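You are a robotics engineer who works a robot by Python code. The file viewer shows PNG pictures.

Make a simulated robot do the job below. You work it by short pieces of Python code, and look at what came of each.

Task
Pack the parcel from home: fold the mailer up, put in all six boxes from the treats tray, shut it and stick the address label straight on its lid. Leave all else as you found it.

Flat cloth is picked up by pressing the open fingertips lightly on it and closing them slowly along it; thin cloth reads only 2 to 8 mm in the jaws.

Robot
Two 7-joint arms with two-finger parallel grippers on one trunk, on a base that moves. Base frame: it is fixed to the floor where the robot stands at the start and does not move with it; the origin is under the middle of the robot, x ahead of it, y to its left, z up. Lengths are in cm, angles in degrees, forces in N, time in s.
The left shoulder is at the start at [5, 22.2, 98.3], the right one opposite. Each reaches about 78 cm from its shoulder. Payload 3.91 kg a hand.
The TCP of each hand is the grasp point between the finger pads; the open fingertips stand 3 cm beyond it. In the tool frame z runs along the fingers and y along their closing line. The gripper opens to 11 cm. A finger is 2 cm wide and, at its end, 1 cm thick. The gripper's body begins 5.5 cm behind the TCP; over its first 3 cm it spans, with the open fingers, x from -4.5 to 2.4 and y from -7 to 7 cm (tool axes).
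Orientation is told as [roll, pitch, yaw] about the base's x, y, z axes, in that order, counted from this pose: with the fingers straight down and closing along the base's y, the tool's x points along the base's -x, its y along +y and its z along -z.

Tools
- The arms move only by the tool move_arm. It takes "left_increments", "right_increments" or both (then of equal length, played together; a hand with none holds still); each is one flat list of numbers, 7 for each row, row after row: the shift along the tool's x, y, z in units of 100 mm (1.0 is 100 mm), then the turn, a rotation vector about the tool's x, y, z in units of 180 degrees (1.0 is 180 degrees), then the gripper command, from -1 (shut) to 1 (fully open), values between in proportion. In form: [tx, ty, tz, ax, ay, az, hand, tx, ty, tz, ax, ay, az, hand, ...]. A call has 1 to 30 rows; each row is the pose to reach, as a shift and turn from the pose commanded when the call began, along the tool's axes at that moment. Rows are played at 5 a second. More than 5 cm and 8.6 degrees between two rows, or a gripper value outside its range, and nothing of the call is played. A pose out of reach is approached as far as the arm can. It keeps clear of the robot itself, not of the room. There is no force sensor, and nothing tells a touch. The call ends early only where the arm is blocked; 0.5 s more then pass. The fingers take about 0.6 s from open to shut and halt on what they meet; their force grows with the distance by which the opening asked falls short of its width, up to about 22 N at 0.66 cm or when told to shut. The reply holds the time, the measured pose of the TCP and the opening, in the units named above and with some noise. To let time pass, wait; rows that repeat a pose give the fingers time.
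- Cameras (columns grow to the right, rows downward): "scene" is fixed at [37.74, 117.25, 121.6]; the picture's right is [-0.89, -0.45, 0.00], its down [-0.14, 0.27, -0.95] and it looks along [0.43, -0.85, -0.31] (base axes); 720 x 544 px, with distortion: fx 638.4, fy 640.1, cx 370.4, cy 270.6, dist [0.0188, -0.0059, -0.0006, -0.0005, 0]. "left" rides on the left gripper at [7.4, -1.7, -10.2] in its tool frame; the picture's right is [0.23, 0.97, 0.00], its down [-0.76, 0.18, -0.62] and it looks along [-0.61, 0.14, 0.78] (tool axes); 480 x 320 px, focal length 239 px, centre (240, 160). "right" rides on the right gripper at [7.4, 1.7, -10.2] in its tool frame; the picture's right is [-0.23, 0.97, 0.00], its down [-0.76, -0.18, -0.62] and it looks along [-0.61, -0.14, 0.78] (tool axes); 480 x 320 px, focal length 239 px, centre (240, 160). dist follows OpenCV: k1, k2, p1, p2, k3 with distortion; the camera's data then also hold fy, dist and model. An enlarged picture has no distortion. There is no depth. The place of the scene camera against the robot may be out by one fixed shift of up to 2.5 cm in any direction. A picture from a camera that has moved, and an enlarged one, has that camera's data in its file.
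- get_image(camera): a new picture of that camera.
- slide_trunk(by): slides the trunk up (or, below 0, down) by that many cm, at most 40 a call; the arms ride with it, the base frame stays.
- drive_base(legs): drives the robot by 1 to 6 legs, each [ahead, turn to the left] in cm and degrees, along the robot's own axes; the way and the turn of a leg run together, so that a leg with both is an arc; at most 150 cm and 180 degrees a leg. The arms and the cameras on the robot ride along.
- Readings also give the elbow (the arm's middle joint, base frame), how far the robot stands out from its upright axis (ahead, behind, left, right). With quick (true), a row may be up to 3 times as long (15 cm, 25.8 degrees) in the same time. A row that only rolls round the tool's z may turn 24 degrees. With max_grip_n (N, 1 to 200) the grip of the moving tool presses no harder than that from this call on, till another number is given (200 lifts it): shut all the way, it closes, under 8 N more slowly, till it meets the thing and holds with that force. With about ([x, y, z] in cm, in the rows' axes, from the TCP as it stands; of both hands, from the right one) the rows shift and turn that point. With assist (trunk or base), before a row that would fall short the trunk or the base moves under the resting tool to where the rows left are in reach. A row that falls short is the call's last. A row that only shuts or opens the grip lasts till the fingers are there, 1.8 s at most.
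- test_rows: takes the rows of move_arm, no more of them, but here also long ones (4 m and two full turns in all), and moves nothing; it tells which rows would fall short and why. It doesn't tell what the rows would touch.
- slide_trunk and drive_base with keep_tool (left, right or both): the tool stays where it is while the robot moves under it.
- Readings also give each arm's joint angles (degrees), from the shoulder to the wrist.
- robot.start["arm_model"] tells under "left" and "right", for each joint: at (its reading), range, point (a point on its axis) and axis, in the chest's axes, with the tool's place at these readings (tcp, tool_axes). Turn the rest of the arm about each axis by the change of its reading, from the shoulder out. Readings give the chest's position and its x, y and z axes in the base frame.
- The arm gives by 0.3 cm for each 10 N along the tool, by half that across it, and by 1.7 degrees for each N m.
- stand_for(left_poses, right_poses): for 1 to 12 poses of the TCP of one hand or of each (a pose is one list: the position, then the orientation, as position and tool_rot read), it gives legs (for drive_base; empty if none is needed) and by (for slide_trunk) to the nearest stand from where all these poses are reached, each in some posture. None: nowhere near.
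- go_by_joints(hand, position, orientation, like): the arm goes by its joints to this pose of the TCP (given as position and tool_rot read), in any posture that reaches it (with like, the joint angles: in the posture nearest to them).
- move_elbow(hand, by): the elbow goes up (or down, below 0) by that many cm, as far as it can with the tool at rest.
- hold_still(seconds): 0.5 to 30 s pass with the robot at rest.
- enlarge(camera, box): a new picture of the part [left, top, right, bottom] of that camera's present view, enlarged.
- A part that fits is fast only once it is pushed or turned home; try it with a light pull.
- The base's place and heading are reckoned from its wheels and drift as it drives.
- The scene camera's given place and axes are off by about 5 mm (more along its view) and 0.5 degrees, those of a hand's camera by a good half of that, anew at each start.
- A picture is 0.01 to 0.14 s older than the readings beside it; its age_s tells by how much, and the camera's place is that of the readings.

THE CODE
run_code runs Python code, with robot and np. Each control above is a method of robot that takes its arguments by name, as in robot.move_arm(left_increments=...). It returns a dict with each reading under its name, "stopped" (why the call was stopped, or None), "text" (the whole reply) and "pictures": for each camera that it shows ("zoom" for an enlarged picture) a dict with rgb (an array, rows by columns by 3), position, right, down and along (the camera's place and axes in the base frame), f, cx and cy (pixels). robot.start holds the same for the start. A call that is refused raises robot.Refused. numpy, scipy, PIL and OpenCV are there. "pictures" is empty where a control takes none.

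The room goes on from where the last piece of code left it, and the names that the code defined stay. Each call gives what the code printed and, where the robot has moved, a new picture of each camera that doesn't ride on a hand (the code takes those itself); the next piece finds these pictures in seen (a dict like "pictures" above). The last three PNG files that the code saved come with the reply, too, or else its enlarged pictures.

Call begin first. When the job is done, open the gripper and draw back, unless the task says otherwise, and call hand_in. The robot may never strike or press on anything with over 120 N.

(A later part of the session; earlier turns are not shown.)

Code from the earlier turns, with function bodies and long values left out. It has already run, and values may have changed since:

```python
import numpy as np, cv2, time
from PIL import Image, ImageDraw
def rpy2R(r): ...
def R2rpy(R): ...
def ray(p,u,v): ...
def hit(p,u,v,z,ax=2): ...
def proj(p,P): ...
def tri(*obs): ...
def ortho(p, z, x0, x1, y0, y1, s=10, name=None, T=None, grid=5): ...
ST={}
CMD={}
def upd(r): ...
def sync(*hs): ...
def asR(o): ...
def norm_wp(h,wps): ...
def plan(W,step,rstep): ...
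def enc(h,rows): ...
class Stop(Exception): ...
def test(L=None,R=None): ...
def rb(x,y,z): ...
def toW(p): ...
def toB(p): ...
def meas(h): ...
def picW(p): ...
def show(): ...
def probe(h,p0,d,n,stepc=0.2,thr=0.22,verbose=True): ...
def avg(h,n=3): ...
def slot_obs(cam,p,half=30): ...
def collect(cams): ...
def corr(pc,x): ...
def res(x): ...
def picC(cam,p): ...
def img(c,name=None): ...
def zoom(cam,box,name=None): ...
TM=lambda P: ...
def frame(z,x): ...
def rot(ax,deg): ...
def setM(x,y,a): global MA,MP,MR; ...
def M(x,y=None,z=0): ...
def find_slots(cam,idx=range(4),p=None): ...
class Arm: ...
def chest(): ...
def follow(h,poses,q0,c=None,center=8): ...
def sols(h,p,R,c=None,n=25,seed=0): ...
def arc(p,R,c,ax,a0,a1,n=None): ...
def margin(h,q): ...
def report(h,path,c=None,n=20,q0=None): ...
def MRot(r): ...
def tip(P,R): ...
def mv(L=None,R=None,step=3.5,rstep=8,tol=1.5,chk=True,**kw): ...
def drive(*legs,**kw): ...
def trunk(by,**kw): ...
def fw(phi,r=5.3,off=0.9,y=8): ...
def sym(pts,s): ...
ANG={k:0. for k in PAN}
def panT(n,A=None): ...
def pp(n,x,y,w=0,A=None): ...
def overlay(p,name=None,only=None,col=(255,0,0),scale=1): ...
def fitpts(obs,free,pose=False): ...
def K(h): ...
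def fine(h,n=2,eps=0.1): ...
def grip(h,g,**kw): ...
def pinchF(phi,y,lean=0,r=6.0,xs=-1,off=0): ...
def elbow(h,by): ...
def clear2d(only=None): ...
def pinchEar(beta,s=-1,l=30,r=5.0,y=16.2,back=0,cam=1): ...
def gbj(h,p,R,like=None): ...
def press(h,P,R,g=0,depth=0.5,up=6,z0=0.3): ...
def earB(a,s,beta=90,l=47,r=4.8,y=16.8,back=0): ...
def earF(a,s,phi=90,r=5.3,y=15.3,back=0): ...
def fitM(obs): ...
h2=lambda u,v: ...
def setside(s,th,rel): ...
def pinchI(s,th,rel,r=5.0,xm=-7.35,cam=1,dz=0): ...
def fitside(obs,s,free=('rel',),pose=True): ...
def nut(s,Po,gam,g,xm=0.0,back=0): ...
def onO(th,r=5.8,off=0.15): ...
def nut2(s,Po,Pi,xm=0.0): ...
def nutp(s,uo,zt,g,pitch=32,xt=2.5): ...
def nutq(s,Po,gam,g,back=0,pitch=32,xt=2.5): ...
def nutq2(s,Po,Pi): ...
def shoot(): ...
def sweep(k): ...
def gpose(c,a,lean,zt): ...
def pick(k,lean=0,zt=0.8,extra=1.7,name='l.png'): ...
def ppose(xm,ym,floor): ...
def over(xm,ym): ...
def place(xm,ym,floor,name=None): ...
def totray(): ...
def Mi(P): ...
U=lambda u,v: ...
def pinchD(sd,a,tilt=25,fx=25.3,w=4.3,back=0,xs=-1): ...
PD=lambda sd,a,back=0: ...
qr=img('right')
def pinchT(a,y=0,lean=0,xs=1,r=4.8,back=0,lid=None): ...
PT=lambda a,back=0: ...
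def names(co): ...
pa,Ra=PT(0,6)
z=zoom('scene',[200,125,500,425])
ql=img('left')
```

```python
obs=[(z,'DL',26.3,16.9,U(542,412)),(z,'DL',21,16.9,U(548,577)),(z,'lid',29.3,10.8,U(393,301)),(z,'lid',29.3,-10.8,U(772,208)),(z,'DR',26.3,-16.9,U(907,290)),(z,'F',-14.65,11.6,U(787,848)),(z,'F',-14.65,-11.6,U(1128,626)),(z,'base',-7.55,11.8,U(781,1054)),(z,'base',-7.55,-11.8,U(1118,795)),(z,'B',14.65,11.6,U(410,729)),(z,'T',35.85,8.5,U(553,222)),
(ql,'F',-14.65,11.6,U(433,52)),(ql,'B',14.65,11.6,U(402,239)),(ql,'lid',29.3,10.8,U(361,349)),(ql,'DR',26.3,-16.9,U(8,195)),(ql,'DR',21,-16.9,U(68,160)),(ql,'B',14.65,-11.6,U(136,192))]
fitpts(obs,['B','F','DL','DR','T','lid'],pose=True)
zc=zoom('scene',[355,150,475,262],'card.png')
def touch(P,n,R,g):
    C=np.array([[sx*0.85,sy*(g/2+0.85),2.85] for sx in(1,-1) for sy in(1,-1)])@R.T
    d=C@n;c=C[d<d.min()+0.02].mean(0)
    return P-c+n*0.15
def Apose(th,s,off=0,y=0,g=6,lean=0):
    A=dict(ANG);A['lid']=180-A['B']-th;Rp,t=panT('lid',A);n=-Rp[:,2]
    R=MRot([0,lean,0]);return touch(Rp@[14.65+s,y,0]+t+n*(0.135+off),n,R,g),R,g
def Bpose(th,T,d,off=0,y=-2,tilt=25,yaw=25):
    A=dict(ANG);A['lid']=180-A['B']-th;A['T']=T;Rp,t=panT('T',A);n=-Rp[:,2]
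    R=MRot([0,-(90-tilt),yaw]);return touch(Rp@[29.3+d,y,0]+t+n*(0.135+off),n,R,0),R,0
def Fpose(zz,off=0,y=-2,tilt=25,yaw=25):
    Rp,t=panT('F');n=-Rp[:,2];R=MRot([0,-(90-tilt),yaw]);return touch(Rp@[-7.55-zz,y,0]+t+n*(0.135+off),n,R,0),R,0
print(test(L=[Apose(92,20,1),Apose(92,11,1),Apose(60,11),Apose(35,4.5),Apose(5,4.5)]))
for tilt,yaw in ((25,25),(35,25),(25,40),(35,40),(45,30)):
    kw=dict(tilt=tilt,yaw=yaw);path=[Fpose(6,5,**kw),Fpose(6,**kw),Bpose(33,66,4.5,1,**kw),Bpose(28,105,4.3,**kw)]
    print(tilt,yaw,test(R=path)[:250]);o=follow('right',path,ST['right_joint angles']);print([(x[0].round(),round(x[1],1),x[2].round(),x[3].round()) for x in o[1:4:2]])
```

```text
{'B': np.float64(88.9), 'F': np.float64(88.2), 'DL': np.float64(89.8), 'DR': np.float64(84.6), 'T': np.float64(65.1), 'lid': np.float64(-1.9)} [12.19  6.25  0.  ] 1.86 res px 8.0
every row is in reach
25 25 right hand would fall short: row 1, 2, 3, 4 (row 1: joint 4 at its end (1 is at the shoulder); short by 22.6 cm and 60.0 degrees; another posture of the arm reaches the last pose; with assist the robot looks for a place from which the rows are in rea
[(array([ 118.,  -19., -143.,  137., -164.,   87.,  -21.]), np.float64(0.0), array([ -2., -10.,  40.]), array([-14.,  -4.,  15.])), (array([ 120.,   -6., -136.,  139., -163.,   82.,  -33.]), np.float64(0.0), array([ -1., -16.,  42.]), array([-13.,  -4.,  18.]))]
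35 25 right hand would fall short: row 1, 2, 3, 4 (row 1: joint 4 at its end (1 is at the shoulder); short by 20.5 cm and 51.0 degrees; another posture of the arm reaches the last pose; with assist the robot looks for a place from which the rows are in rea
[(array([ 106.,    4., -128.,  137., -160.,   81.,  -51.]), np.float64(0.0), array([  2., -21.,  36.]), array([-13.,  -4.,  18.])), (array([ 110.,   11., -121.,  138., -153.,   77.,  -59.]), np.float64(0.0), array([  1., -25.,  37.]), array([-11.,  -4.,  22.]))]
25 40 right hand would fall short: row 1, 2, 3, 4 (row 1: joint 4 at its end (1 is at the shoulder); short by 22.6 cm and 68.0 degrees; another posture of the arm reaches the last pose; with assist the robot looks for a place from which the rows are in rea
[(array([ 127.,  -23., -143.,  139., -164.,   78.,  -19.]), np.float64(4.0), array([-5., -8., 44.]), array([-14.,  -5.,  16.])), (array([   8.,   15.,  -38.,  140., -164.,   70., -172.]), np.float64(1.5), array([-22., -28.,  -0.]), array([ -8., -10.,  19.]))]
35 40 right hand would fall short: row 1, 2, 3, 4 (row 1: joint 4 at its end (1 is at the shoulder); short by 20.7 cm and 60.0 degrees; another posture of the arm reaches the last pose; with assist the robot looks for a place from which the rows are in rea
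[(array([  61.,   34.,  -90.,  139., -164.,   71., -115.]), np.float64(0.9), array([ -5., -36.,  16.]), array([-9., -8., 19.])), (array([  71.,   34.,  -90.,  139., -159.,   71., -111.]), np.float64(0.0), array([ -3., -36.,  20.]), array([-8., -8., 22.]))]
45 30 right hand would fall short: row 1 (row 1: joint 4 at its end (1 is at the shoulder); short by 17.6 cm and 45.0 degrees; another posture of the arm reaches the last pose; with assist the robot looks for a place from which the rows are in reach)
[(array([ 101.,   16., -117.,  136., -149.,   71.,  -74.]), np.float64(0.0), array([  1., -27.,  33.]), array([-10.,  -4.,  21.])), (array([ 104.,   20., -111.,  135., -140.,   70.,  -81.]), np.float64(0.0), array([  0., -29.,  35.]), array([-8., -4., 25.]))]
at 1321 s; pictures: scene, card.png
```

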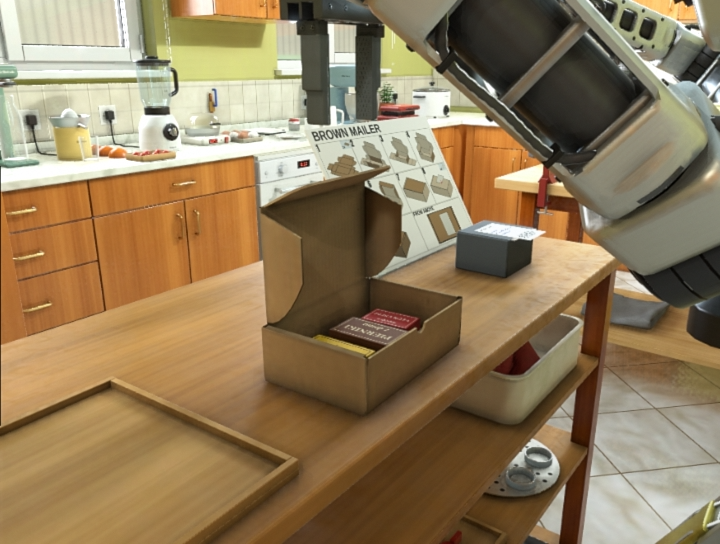

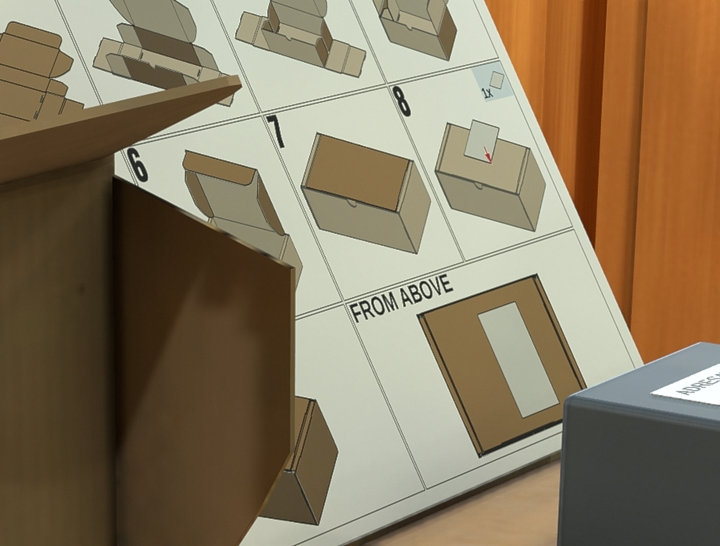

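```python
ANG['B']=88.5;ANG['lid']=-1.5
KW=dict(y=0,tilt=48,yaw=20)
pf,Rf,_=Fpose(5.4,0.5,**KW)
print(test(R=[(pf+[3,-12,14],Rf,0),(pf+[-1,-4,8],),(pf+[-0.5,0,2],),Fpose(5.4,0.1,**KW),Bpose(33,66,4.5,1,**KW),Bpose(28,105,4.3,**KW)]))
mv(R=[(pf+[2,-16,14],Rf,0),(pf+[-1,-4,8],),(pf+[-0.5,0,2],),(pf,)]);fine('right')
pa,Ra,_=Apose(93,11,1.2)
mv(L=[([pa[0],pa[1]+4,33],Ra,6),([pa[0]+0.4,pa[1],29],),(pa,)]);fine('left');show()
z=zoom('scene',[200,125,500,425]);overlay(z,'z1.png',only=['base','F','B','lid','T','DL','DR','OL'],scale=2)
qr=img('right');overlay(qr,'r.png',only=['lid','T','DR','DL','B','F'],scale=2)
```

```text
every row is in reach
NOT RUN (chunk 0): right hand would fall short: row 9, 10, 11, 12, 13, 14 (row 9: joint 4 at its end (1 is at the shoulder); short by 0.6 cm and 3.0 degrees; another posture of the arm reaches the last pose; with assist the robot looks for a place from which the rows are in reach)
Traceback (most recent call last):
  File "code145", line 5, in <module>
    mv(R=[(pf+[2,-16,14],Rf,0),(pf+[-1,-4,8],),(pf+[-0.5,0,2],),(pf,)]);fine('right')
    ~~^^^^^^^^^^^^^^^^^^^^^^^^^^^^^^^^^^^^^^^^^^^^^^^^^^^^^^^^^^^^^^^^^
  File "code24", line 12, in mv
    print('NOT RUN (chunk %d):'%i,t);raise Stop('test')
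                                     ^^^^^^^^^^^^^^^^^^
Stop: test
at 1321 s; pictures: scene
```

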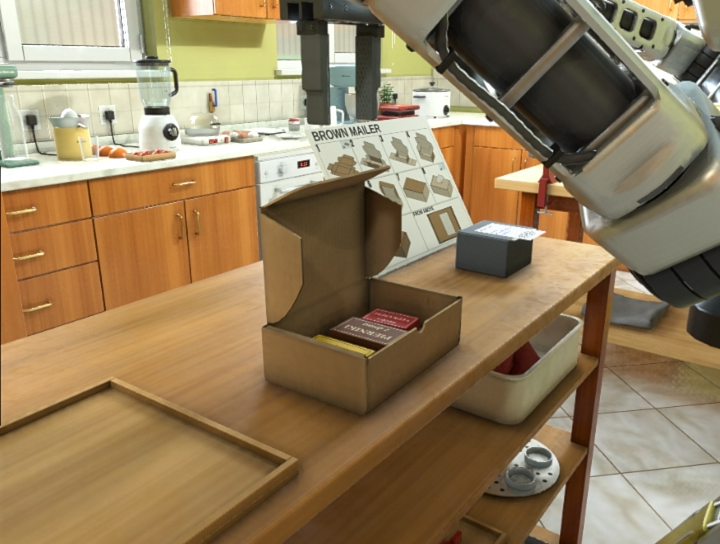

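```python
mv(R=[([3,-2,21],[0,-15,10],0),(pf+[0,-1,7],Rf),(pf+[-0.3,0,2],),(pf,)]);fine('right')
pa,Ra,_=Apose(93,11,1.2)
mv(L=[([pa[0],pa[1]+4,33],Ra,6),([pa[0]+0.4,pa[1],29],),(pa,)]);fine('left');show()
z=zoom('scene',[200,125,500,425]);overlay(z,'z1.png',only=['base','F','B','lid','T','DL','DR','OL'],scale=2)
qr=img('right');overlay(qr,'r.png',only=['lid','T','DR','DL','B','F'],scale=2)
```

```text
left pos [22.81  6.64 20.87] rot [-0.2 -0.2  1.6] open 6.02 err [-0.02  0.04 -0.1 ] J [112.9, 6.1, -112.3, 53.3, -60.2, 88.7, -135.8] elb [ 0.31 24.95 39.49]
right pos [0.79 5.88 7.03] rot [ -0.2 -42.2  21.9] open 0.01 err [-0.24  0.06 -0.01] J [103.7, 3.4, -116.1, 129.7, -137.5, 77.5, -62.0] elb [  1.87 -20.87  34.96]
t 1330.2 chest [-32.4    1.38  28.6 ] stopped None
at 1330 s; pictures: scene, z1.png, r.png
```

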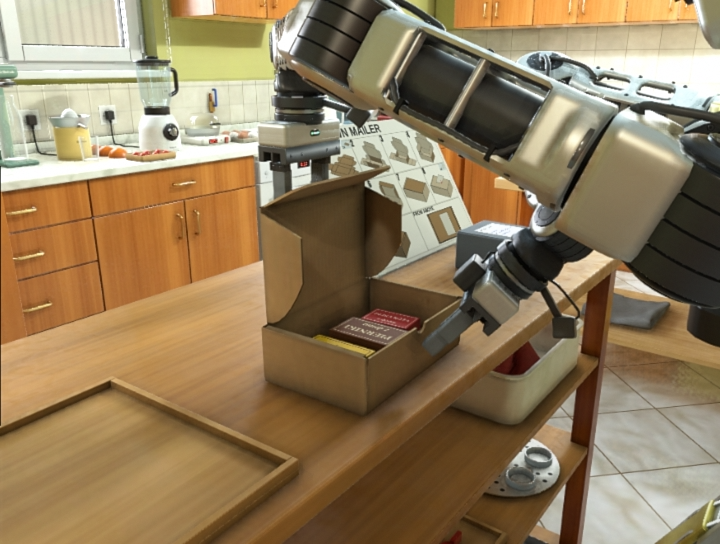

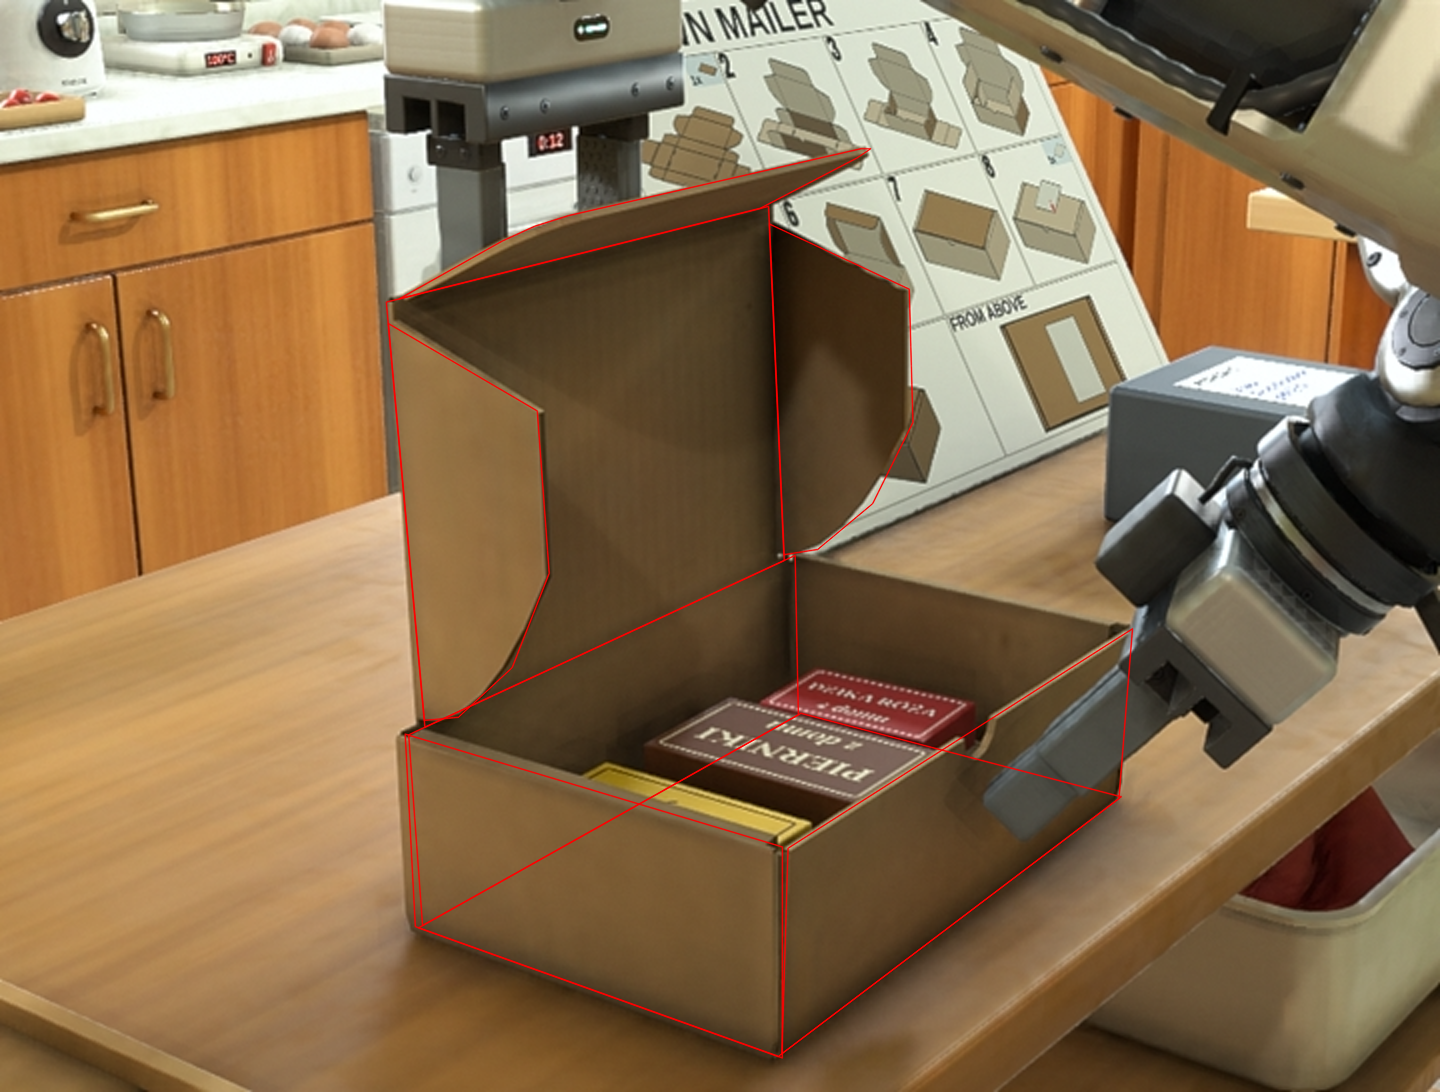

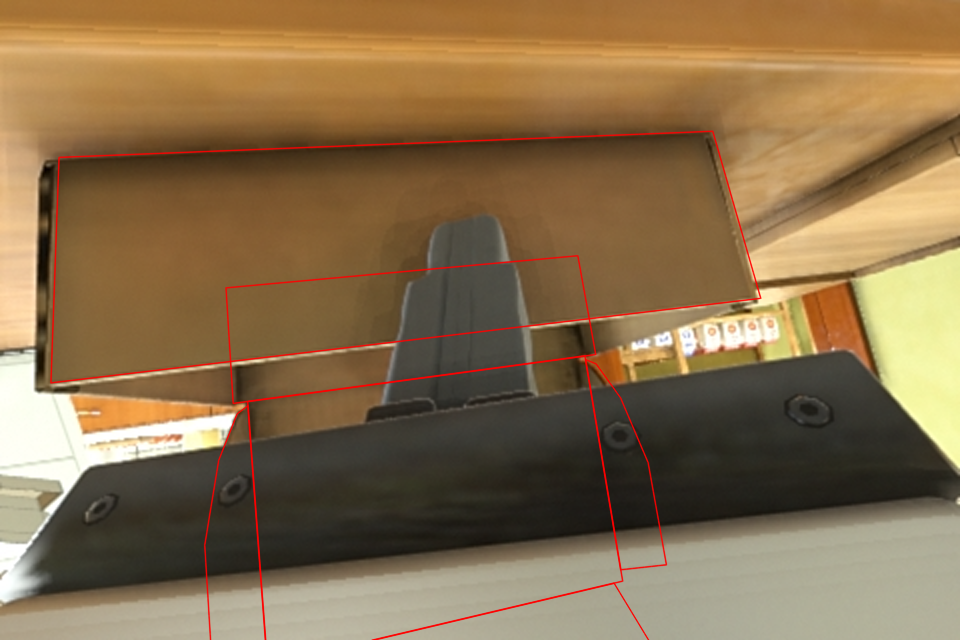

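```python
mv(R=[Fpose(5.4,-0.1,**KW)],step=0.3)
mv(L=[Apose(93,11,0)],step=0.5)
mv(L=[Apose(t,11) for t in np.arange(90,61,-3)]);show()
def setTh(th):ANG['lid']=180-ANG['B']-th
setTh(63)
ALL=['base','F','B','lid','T','DL','DR','OL']
z=zoom('scene',[200,125,500,425]);overlay(z,'z1.png',only=ALL,scale=2)
overlay(img('left'),'l.png',only=ALL,scale=2)
```

```text
left pos [16.08  6.74 20.27] rot [-0.1 -0.3  1.7] open 6.02 err [0.04 0.37 0.27] J [119.5, 15.0, -113.5, 78.9, -59.1, 82.0, -122.4] elb [-1.41 29.25 42.35]
right pos [1.52 5.99 7.01] rot [ -0.2 -42.2  21.9] open 0.01 err [-0.11  0.15 -0.05] J [104.2, 4.1, -115.9, 129.0, -136.9, 76.4, -63.1] elb [  1.85 -21.18  34.97]
t 1334.4 chest [-32.31   1.4   28.38] stopped None
at 1334 s; pictures: scene, z1.png, l.png
```

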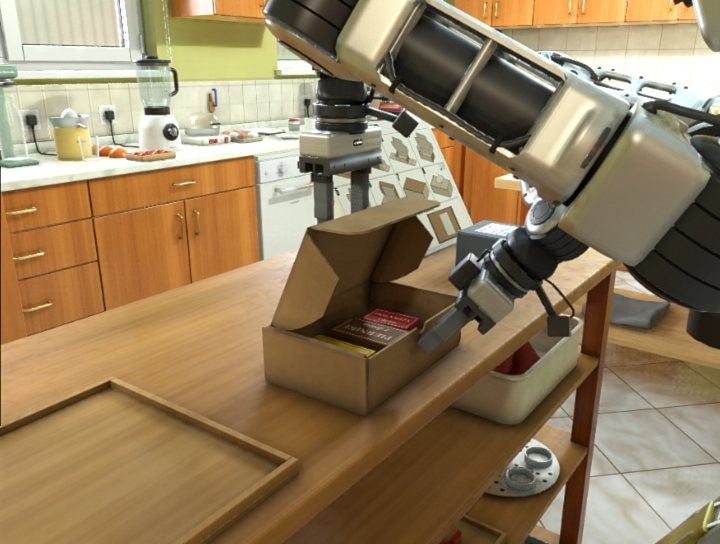

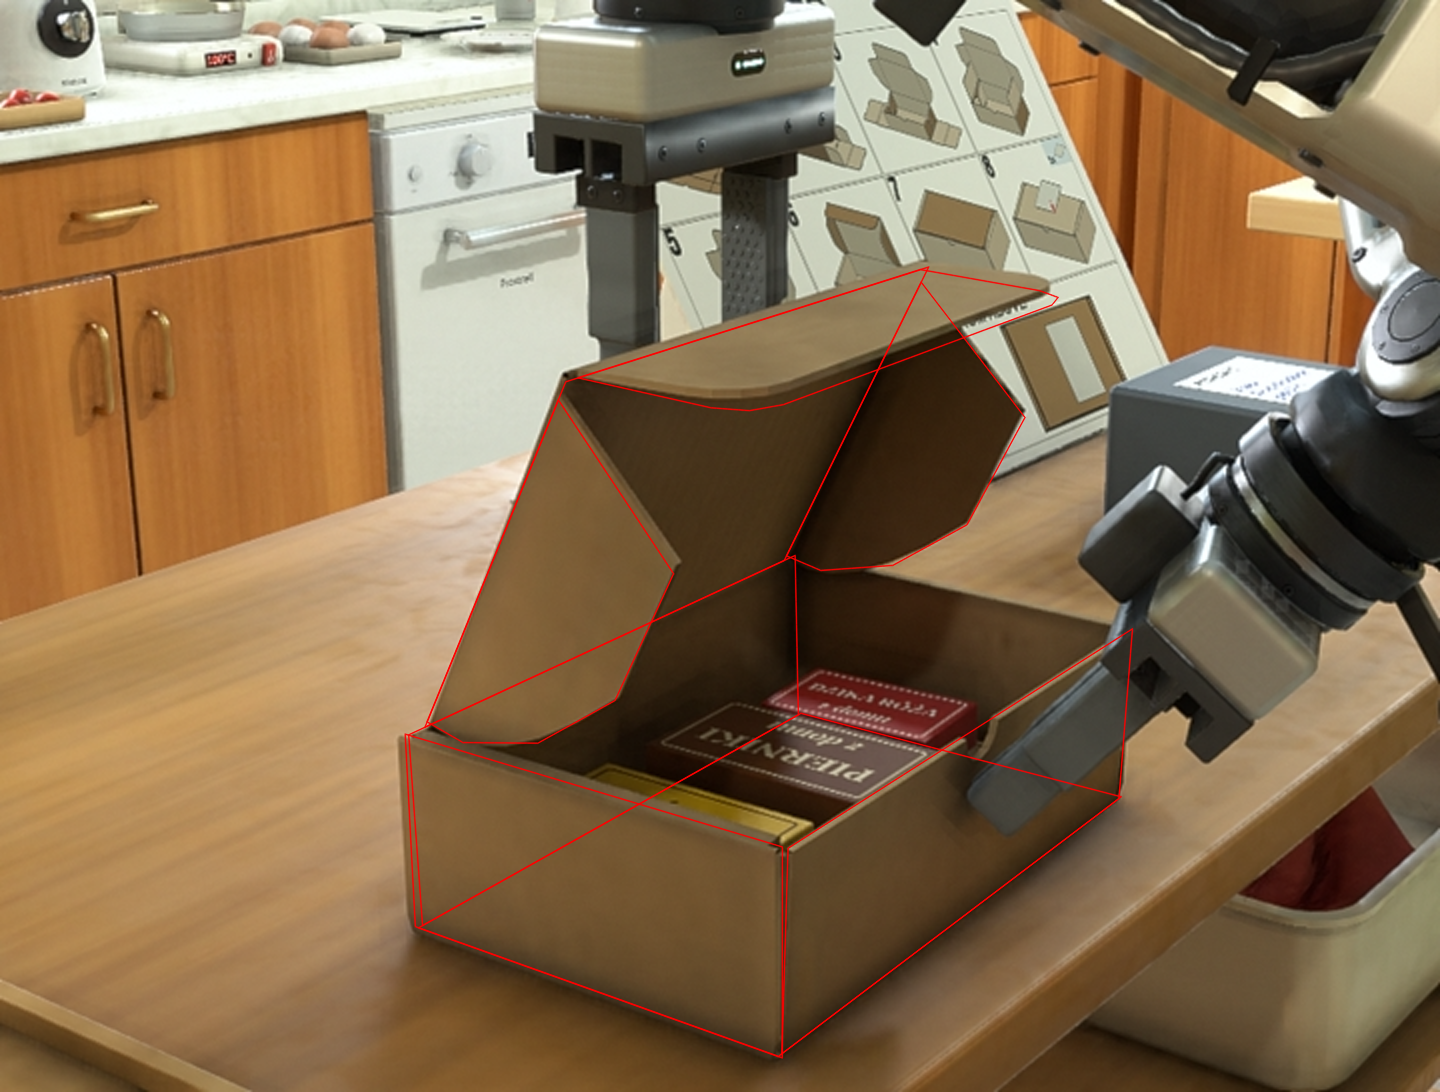

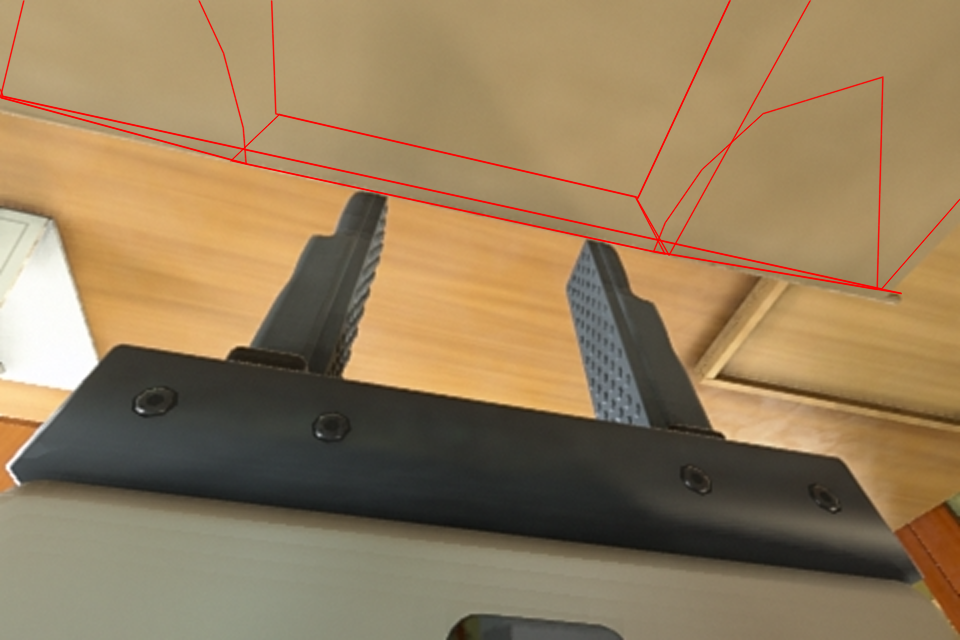

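```python
ANG['T']=62
mv(L=[Apose(t,s) for t,s in zip(np.linspace(61,45,9),np.linspace(10.8,8,9))]);show();setTh(45)
z=zoom('scene',[220,190,480,425]);overlay(z,'z1.png',only=ALL,scale=2)
Image.fromarray(z['rgb']).save('z.png')
```

```text
left pos [15.58  6.6  16.21] rot [-0.1 -0.2  1.7] open 6.02 err [0.26 0.25 0.28] J [116.2, 15.7, -115.0, 83.0, -62.3, 77.2, -119.7] elb [-0.88 29.89 40.39]
right pos [1.52 5.99 7.02] rot [ -0.2 -42.2  21.9] open 0.01 err [-0.11  0.15 -0.04] J [104.2, 4.1, -115.8, 129.0, -136.9, 76.4, -63.1] elb [  1.85 -21.18  34.97]
t 1336.7 chest [-32.31   1.4   28.38] stopped None
at 1337 s; pictures: scene, z1.png, z.png
```

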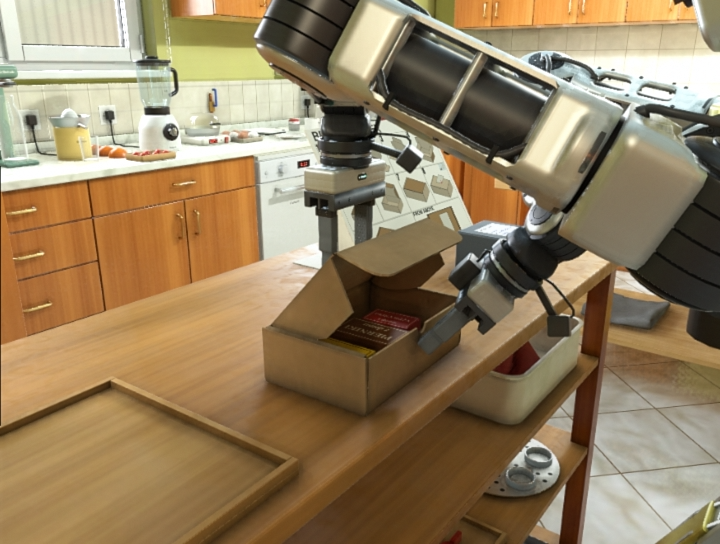

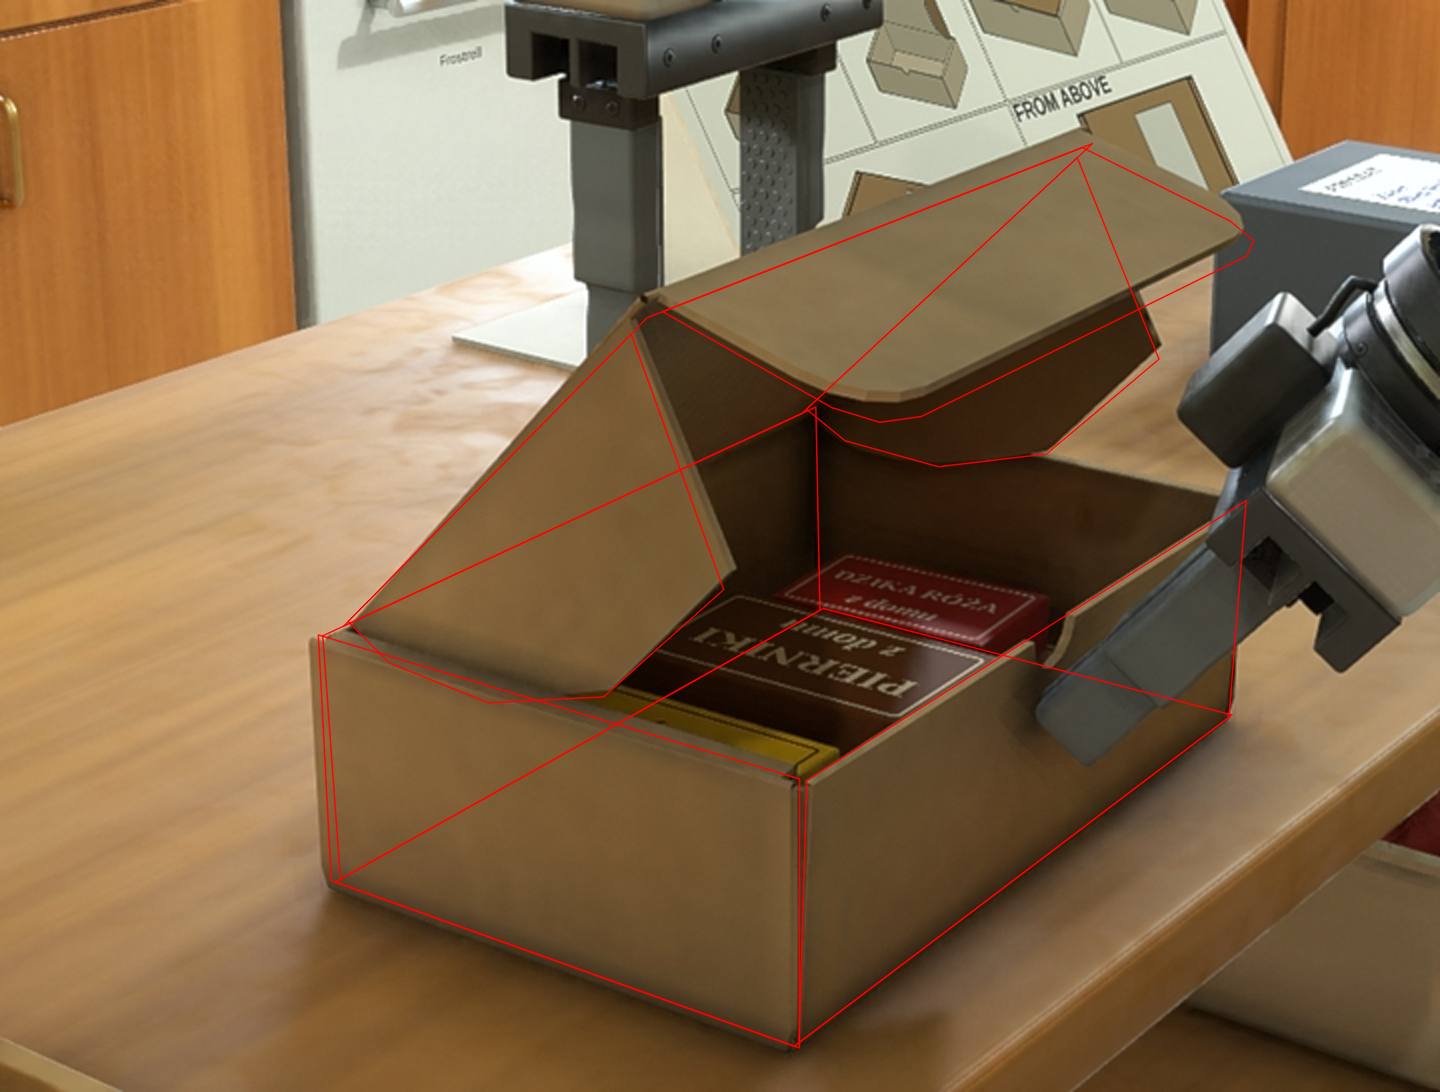

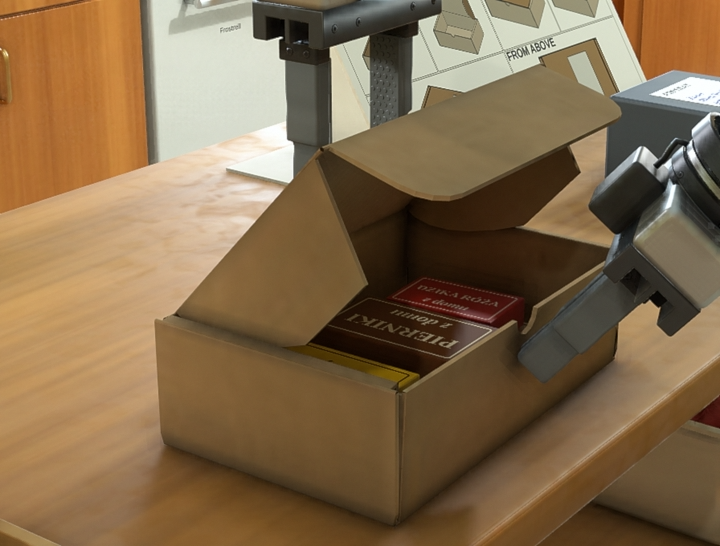

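```python
mv(L=[Apose(t,s) for t,s in zip(np.linspace(44,35,9),np.linspace(7.7,4.8,9))]);print(fine('left',1));show();setTh(35)
z=zoom('scene',[220,190,480,425]);overlay(z,'z1.png',only=ALL,scale=2)
```

```text
[ 0.13 -0.13  0.03]
left pos [17.14  6.28 13.08] rot [-0.1  0.   1.7] open 6.02 err [ 0.13 -0.13  0.03] J [112.4, 13.4, -117.3, 78.7, -63.4, 74.5, -121.9] elb [ 0.25 28.61 38.54]
right pos [1.5  6.01 7.04] rot [  0.  -42.2  21.9] open 0.01 err [-0.12  0.17 -0.02] J [104.0, 4.0, -116.0, 129.0, -137.2, 76.4, -63.0] elb [  1.67 -21.01  34.58]
t 1339.3 chest [-32.37   1.36  28.56] stopped None
at 1339 s; pictures: scene, z1.png
```

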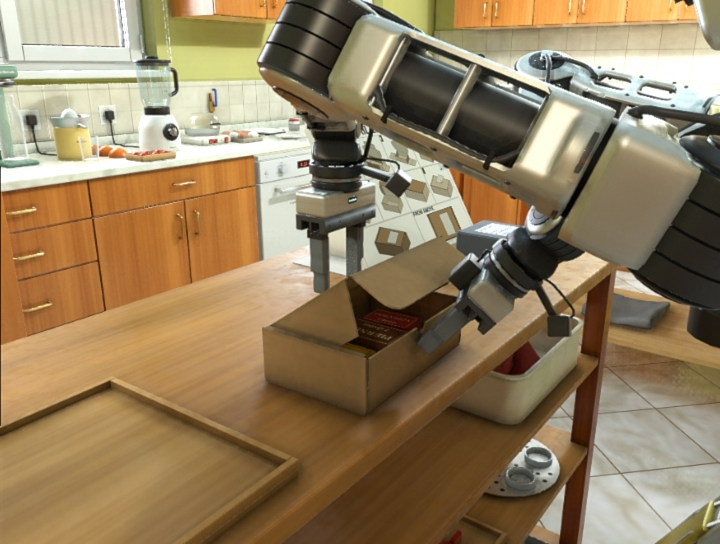

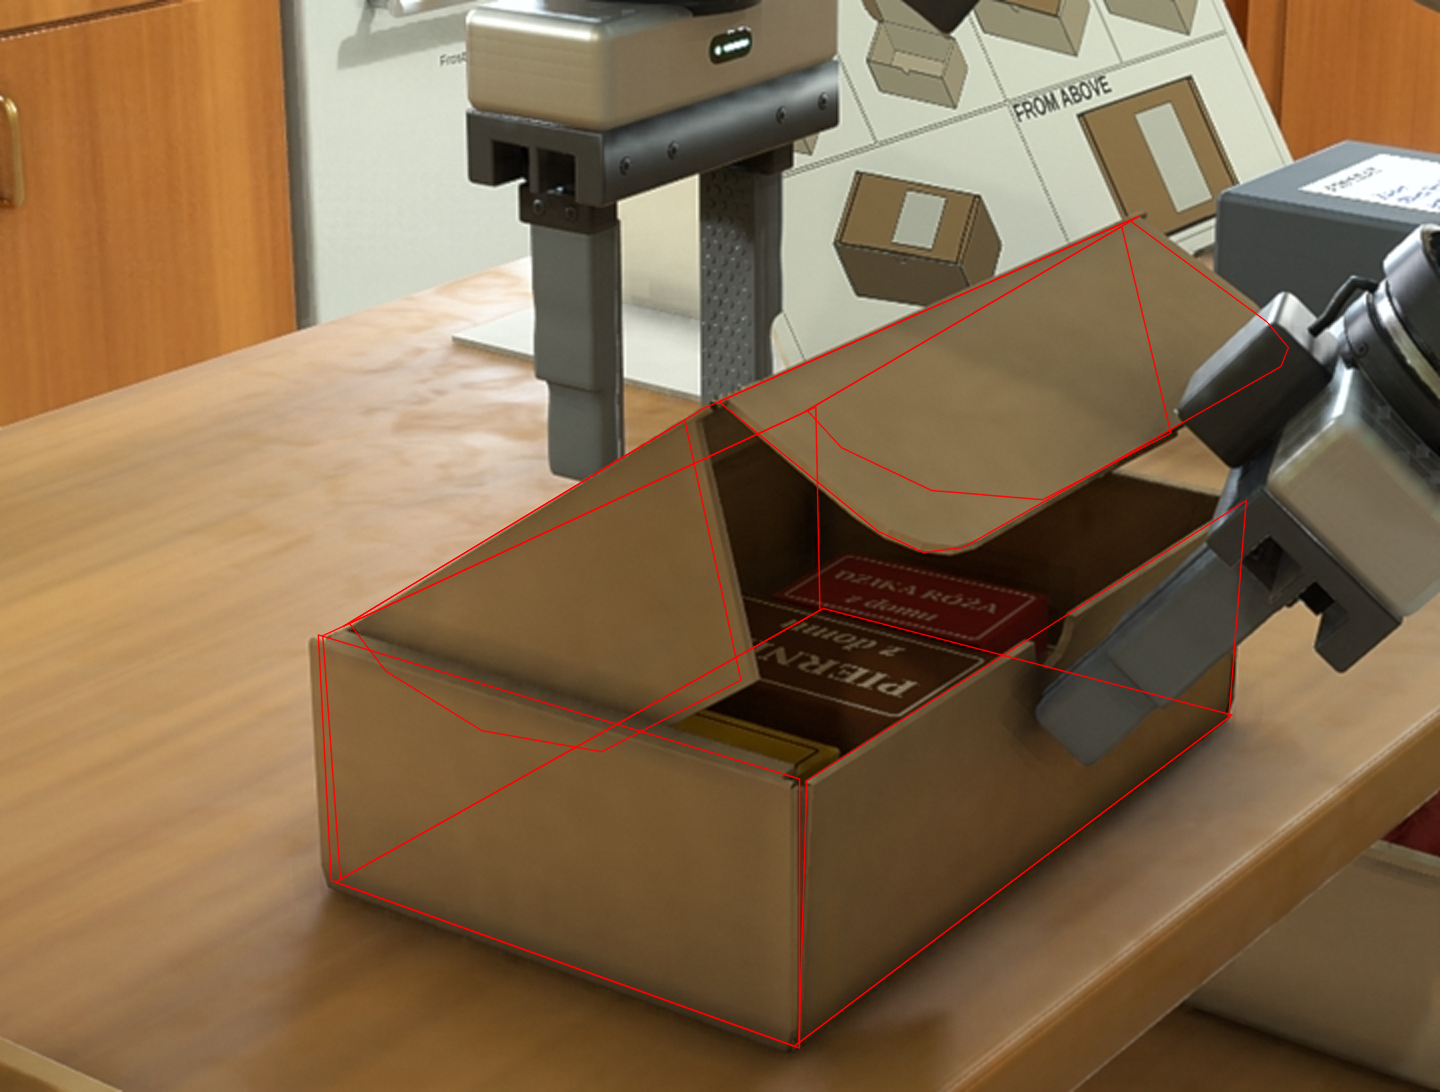

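```python
KB=dict(y=0,tilt=52,yaw=15)
pb,Rb,_=Bpose(35,62,5.4,1.0,**KB);pc=CMD['right'][0];print(pc,pb,pp('T',35.85,0))
way=[(pc+[-2,0,-0.3],),([pb[0]-2.2,pc[1],pc[2]+1.0],Rb),([pb[0]-2.0,pb[1],pb[2]+0.3],),(pb,)]
print(test(R=way+[Bpose(35,106,4.2,**KB),Bpose(21,104,3,**KB)]))
o=follow('right',[(w[0],Rb) for w in way],ST['right_joint angles']);print([(x[0].round(),round(x[1],1)) for x in o])
```

```text
[1.62 5.84 7.06] [ 1.25  6.44 17.08] [ 2.1   5.92 12.65]
every row is in reach
[(array([ 103.,    1., -113.,  129., -130.,   80.,  -60.]), np.float64(0.0)), (array([ 105.,    1., -111.,  130., -128.,   81.,  -59.]), np.float64(0.0)), (array([ 117.,    6.,  -98.,  129., -109.,   81.,  -68.]), np.float64(0.0)), (array([ 117.,    7., -100.,  127., -110.,   78.,  -72.]), np.float64(0.0))]
at 1339 s; pictures: scene
```

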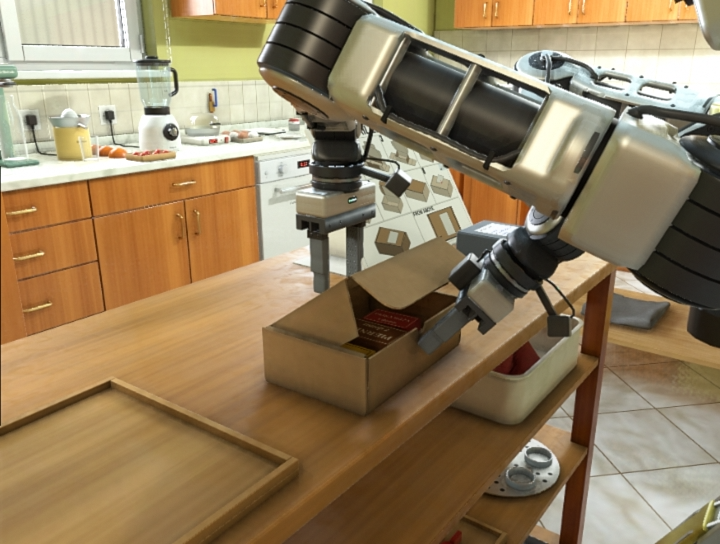

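```python
way=[(pc+[-2.2,0,-0.3],),([-2.0,pc[1],pc[2]+1.0],Rb),([-2.0,pb[1],pb[2]+0.3],),(pb,)]
mv(R=way,step=2);fine('right',1)
z0=zoom('scene',[220,190,480,425]);overlay(z0,'z0.png',only=ALL)
mv(R=[Bpose(35,62,5.4,0,**KB)],step=0.5)
mv(R=[Bpose(35,T,d,**KB) for T,d in zip(np.linspace(65,86,8),np.linspace(5.35,4.8,8))]);ANG['T']=86;show()
z=zoom('scene',[220,190,480,425]);overlay(z,'z1.png',only=ALL,scale=2)
```

```text
left pos [17.12  6.4  12.7 ] rot [-0.2 -0.1  1.8] open 6.03 err [ 0.11 -0.   -0.35] J [112.2, 13.5, -117.4, 78.9, -63.6, 74.0, -121.7] elb [ 0.22 28.51 38.74]
right pos [ 1.95  6.12 13.94] rot [  0.2 -37.9  16.9] open 0.01 err [-0.17  0.    0.15] J [108.7, 7.6, -101.9, 126.9, -118.1, 80.8, -71.7] elb [  0.64 -22.86  37.6 ]
t 1344.4 chest [-32.36   1.35  28.56] stopped None
at 1344 s; pictures: scene, z0.png, z1.png
```

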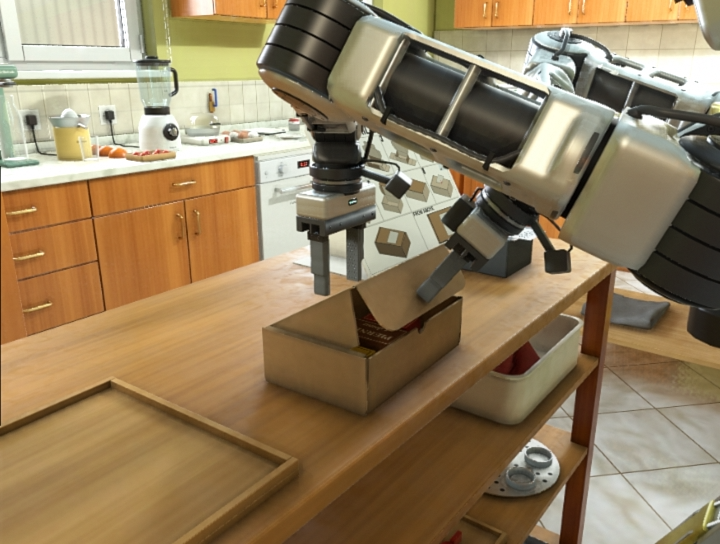

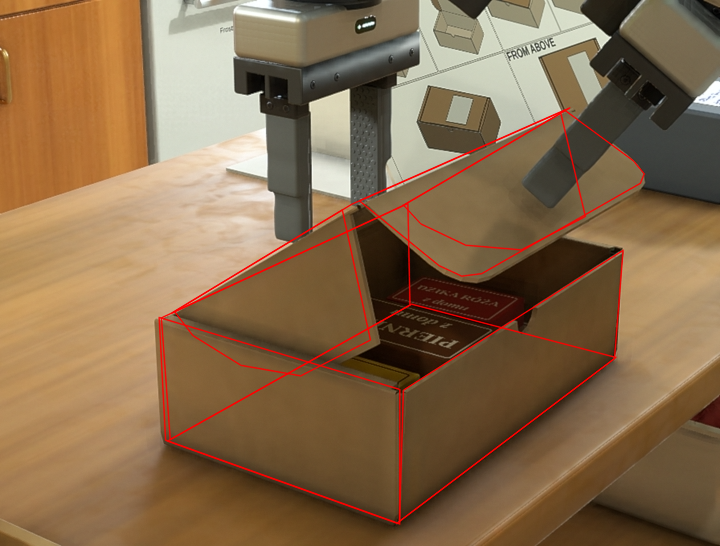

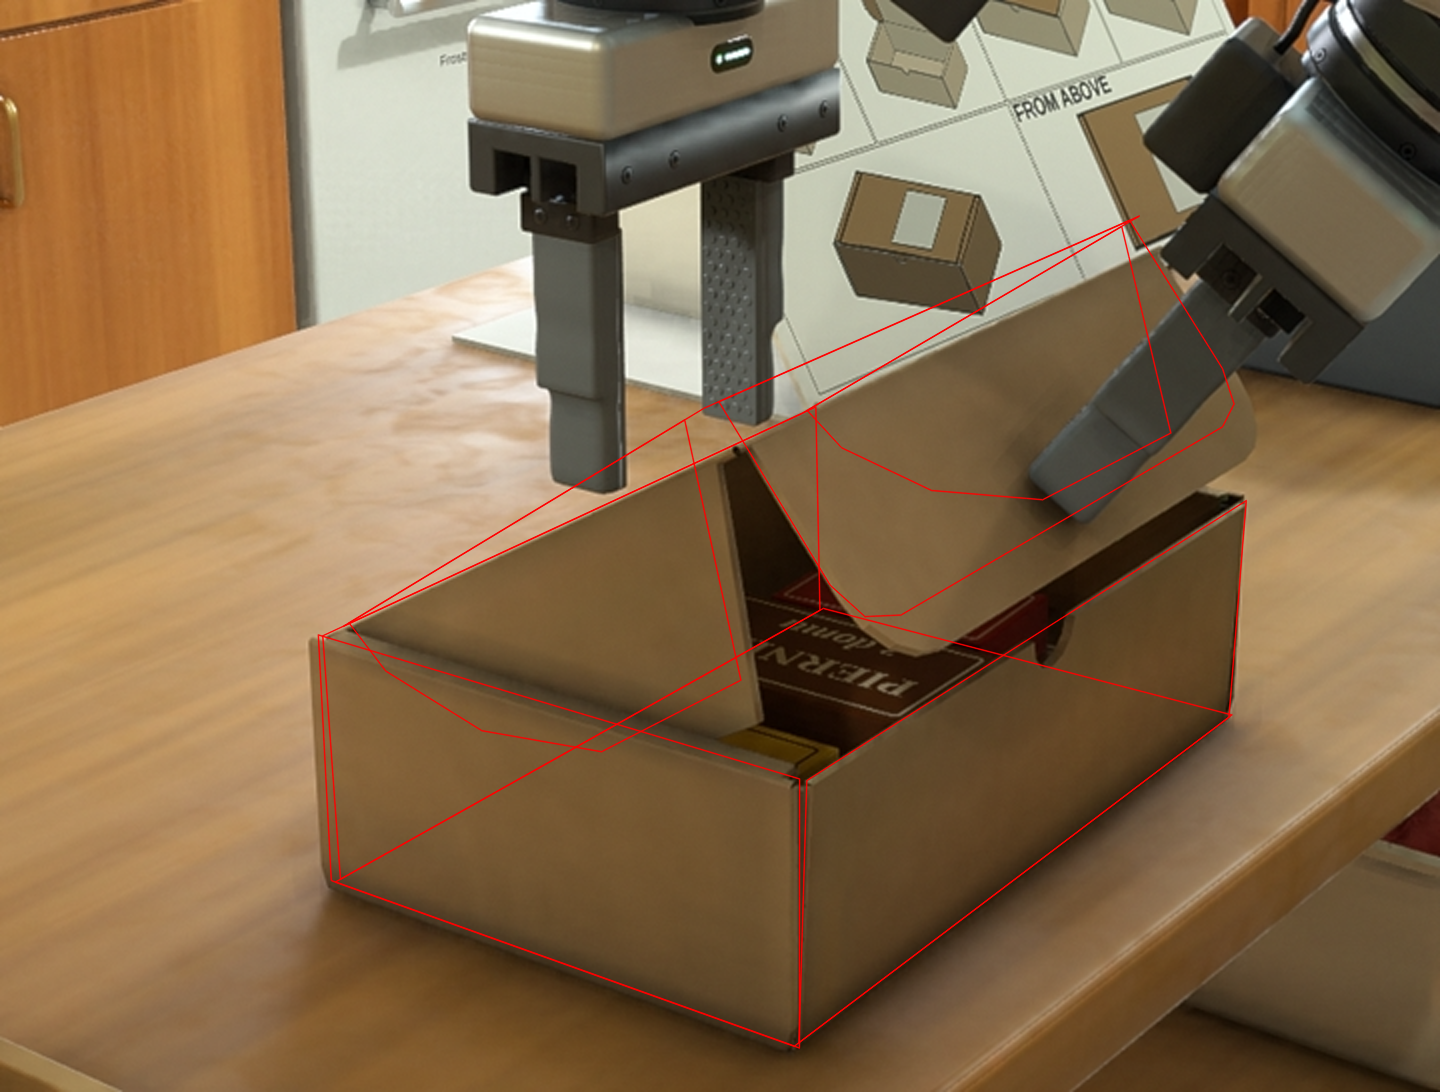

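```python
fitpts([(z,'lid',29.3,10.8,U(738,452)),(z,'DL',26.3,16.9,U(759,722)),(z,'T',35.85,8.5,U(935,652))],['lid','T'])
th=180-ANG['B']-ANG['lid'];print(th,Mi(pp('T',35.85,0)))
th2=th+1.0
mv(R=[Bpose(th2,T,d,**KB) for T,d in zip(np.linspace(ANG['T']+3,105,7),np.linspace(3.9,3.7,7))]);ANG['T']=105;setTh(th2);show()
z=zoom('scene',[220,190,480,425]);overlay(z,'z1.png',only=ALL,scale=2)
qr=img('right');overlay(qr,'r.png',only=['T','F'],scale=2)
```

```text
{'lid': np.float64(61.4), 'T': np.float64(77.2)} [12.19  6.25  0.  ] 1.86 res px 7.6
30.112594983890872 [-9.4   0.    9.77]
left pos [17.15  6.42 12.75] rot [-0.2 -0.3  1.7] open 6.05 err [ 0.14  0.01 -0.3 ] J [112.2, 13.4, -117.4, 78.9, -63.7, 74.1, -121.8] elb [ 0.22 28.51 38.74]
right pos [ 3.24  6.31 13.15] rot [  0.1 -37.9  16.8] open 0.01 err [-0.28  0.15  0.12] J [107.6, 8.1, -103.5, 124.7, -119.6, 79.0, -73.6] elb [  0.95 -23.09  36.99]
t 1346.1 chest [-32.36   1.35  28.56] stopped None
at 1346 s; pictures: scene, z1.png, r.png
```

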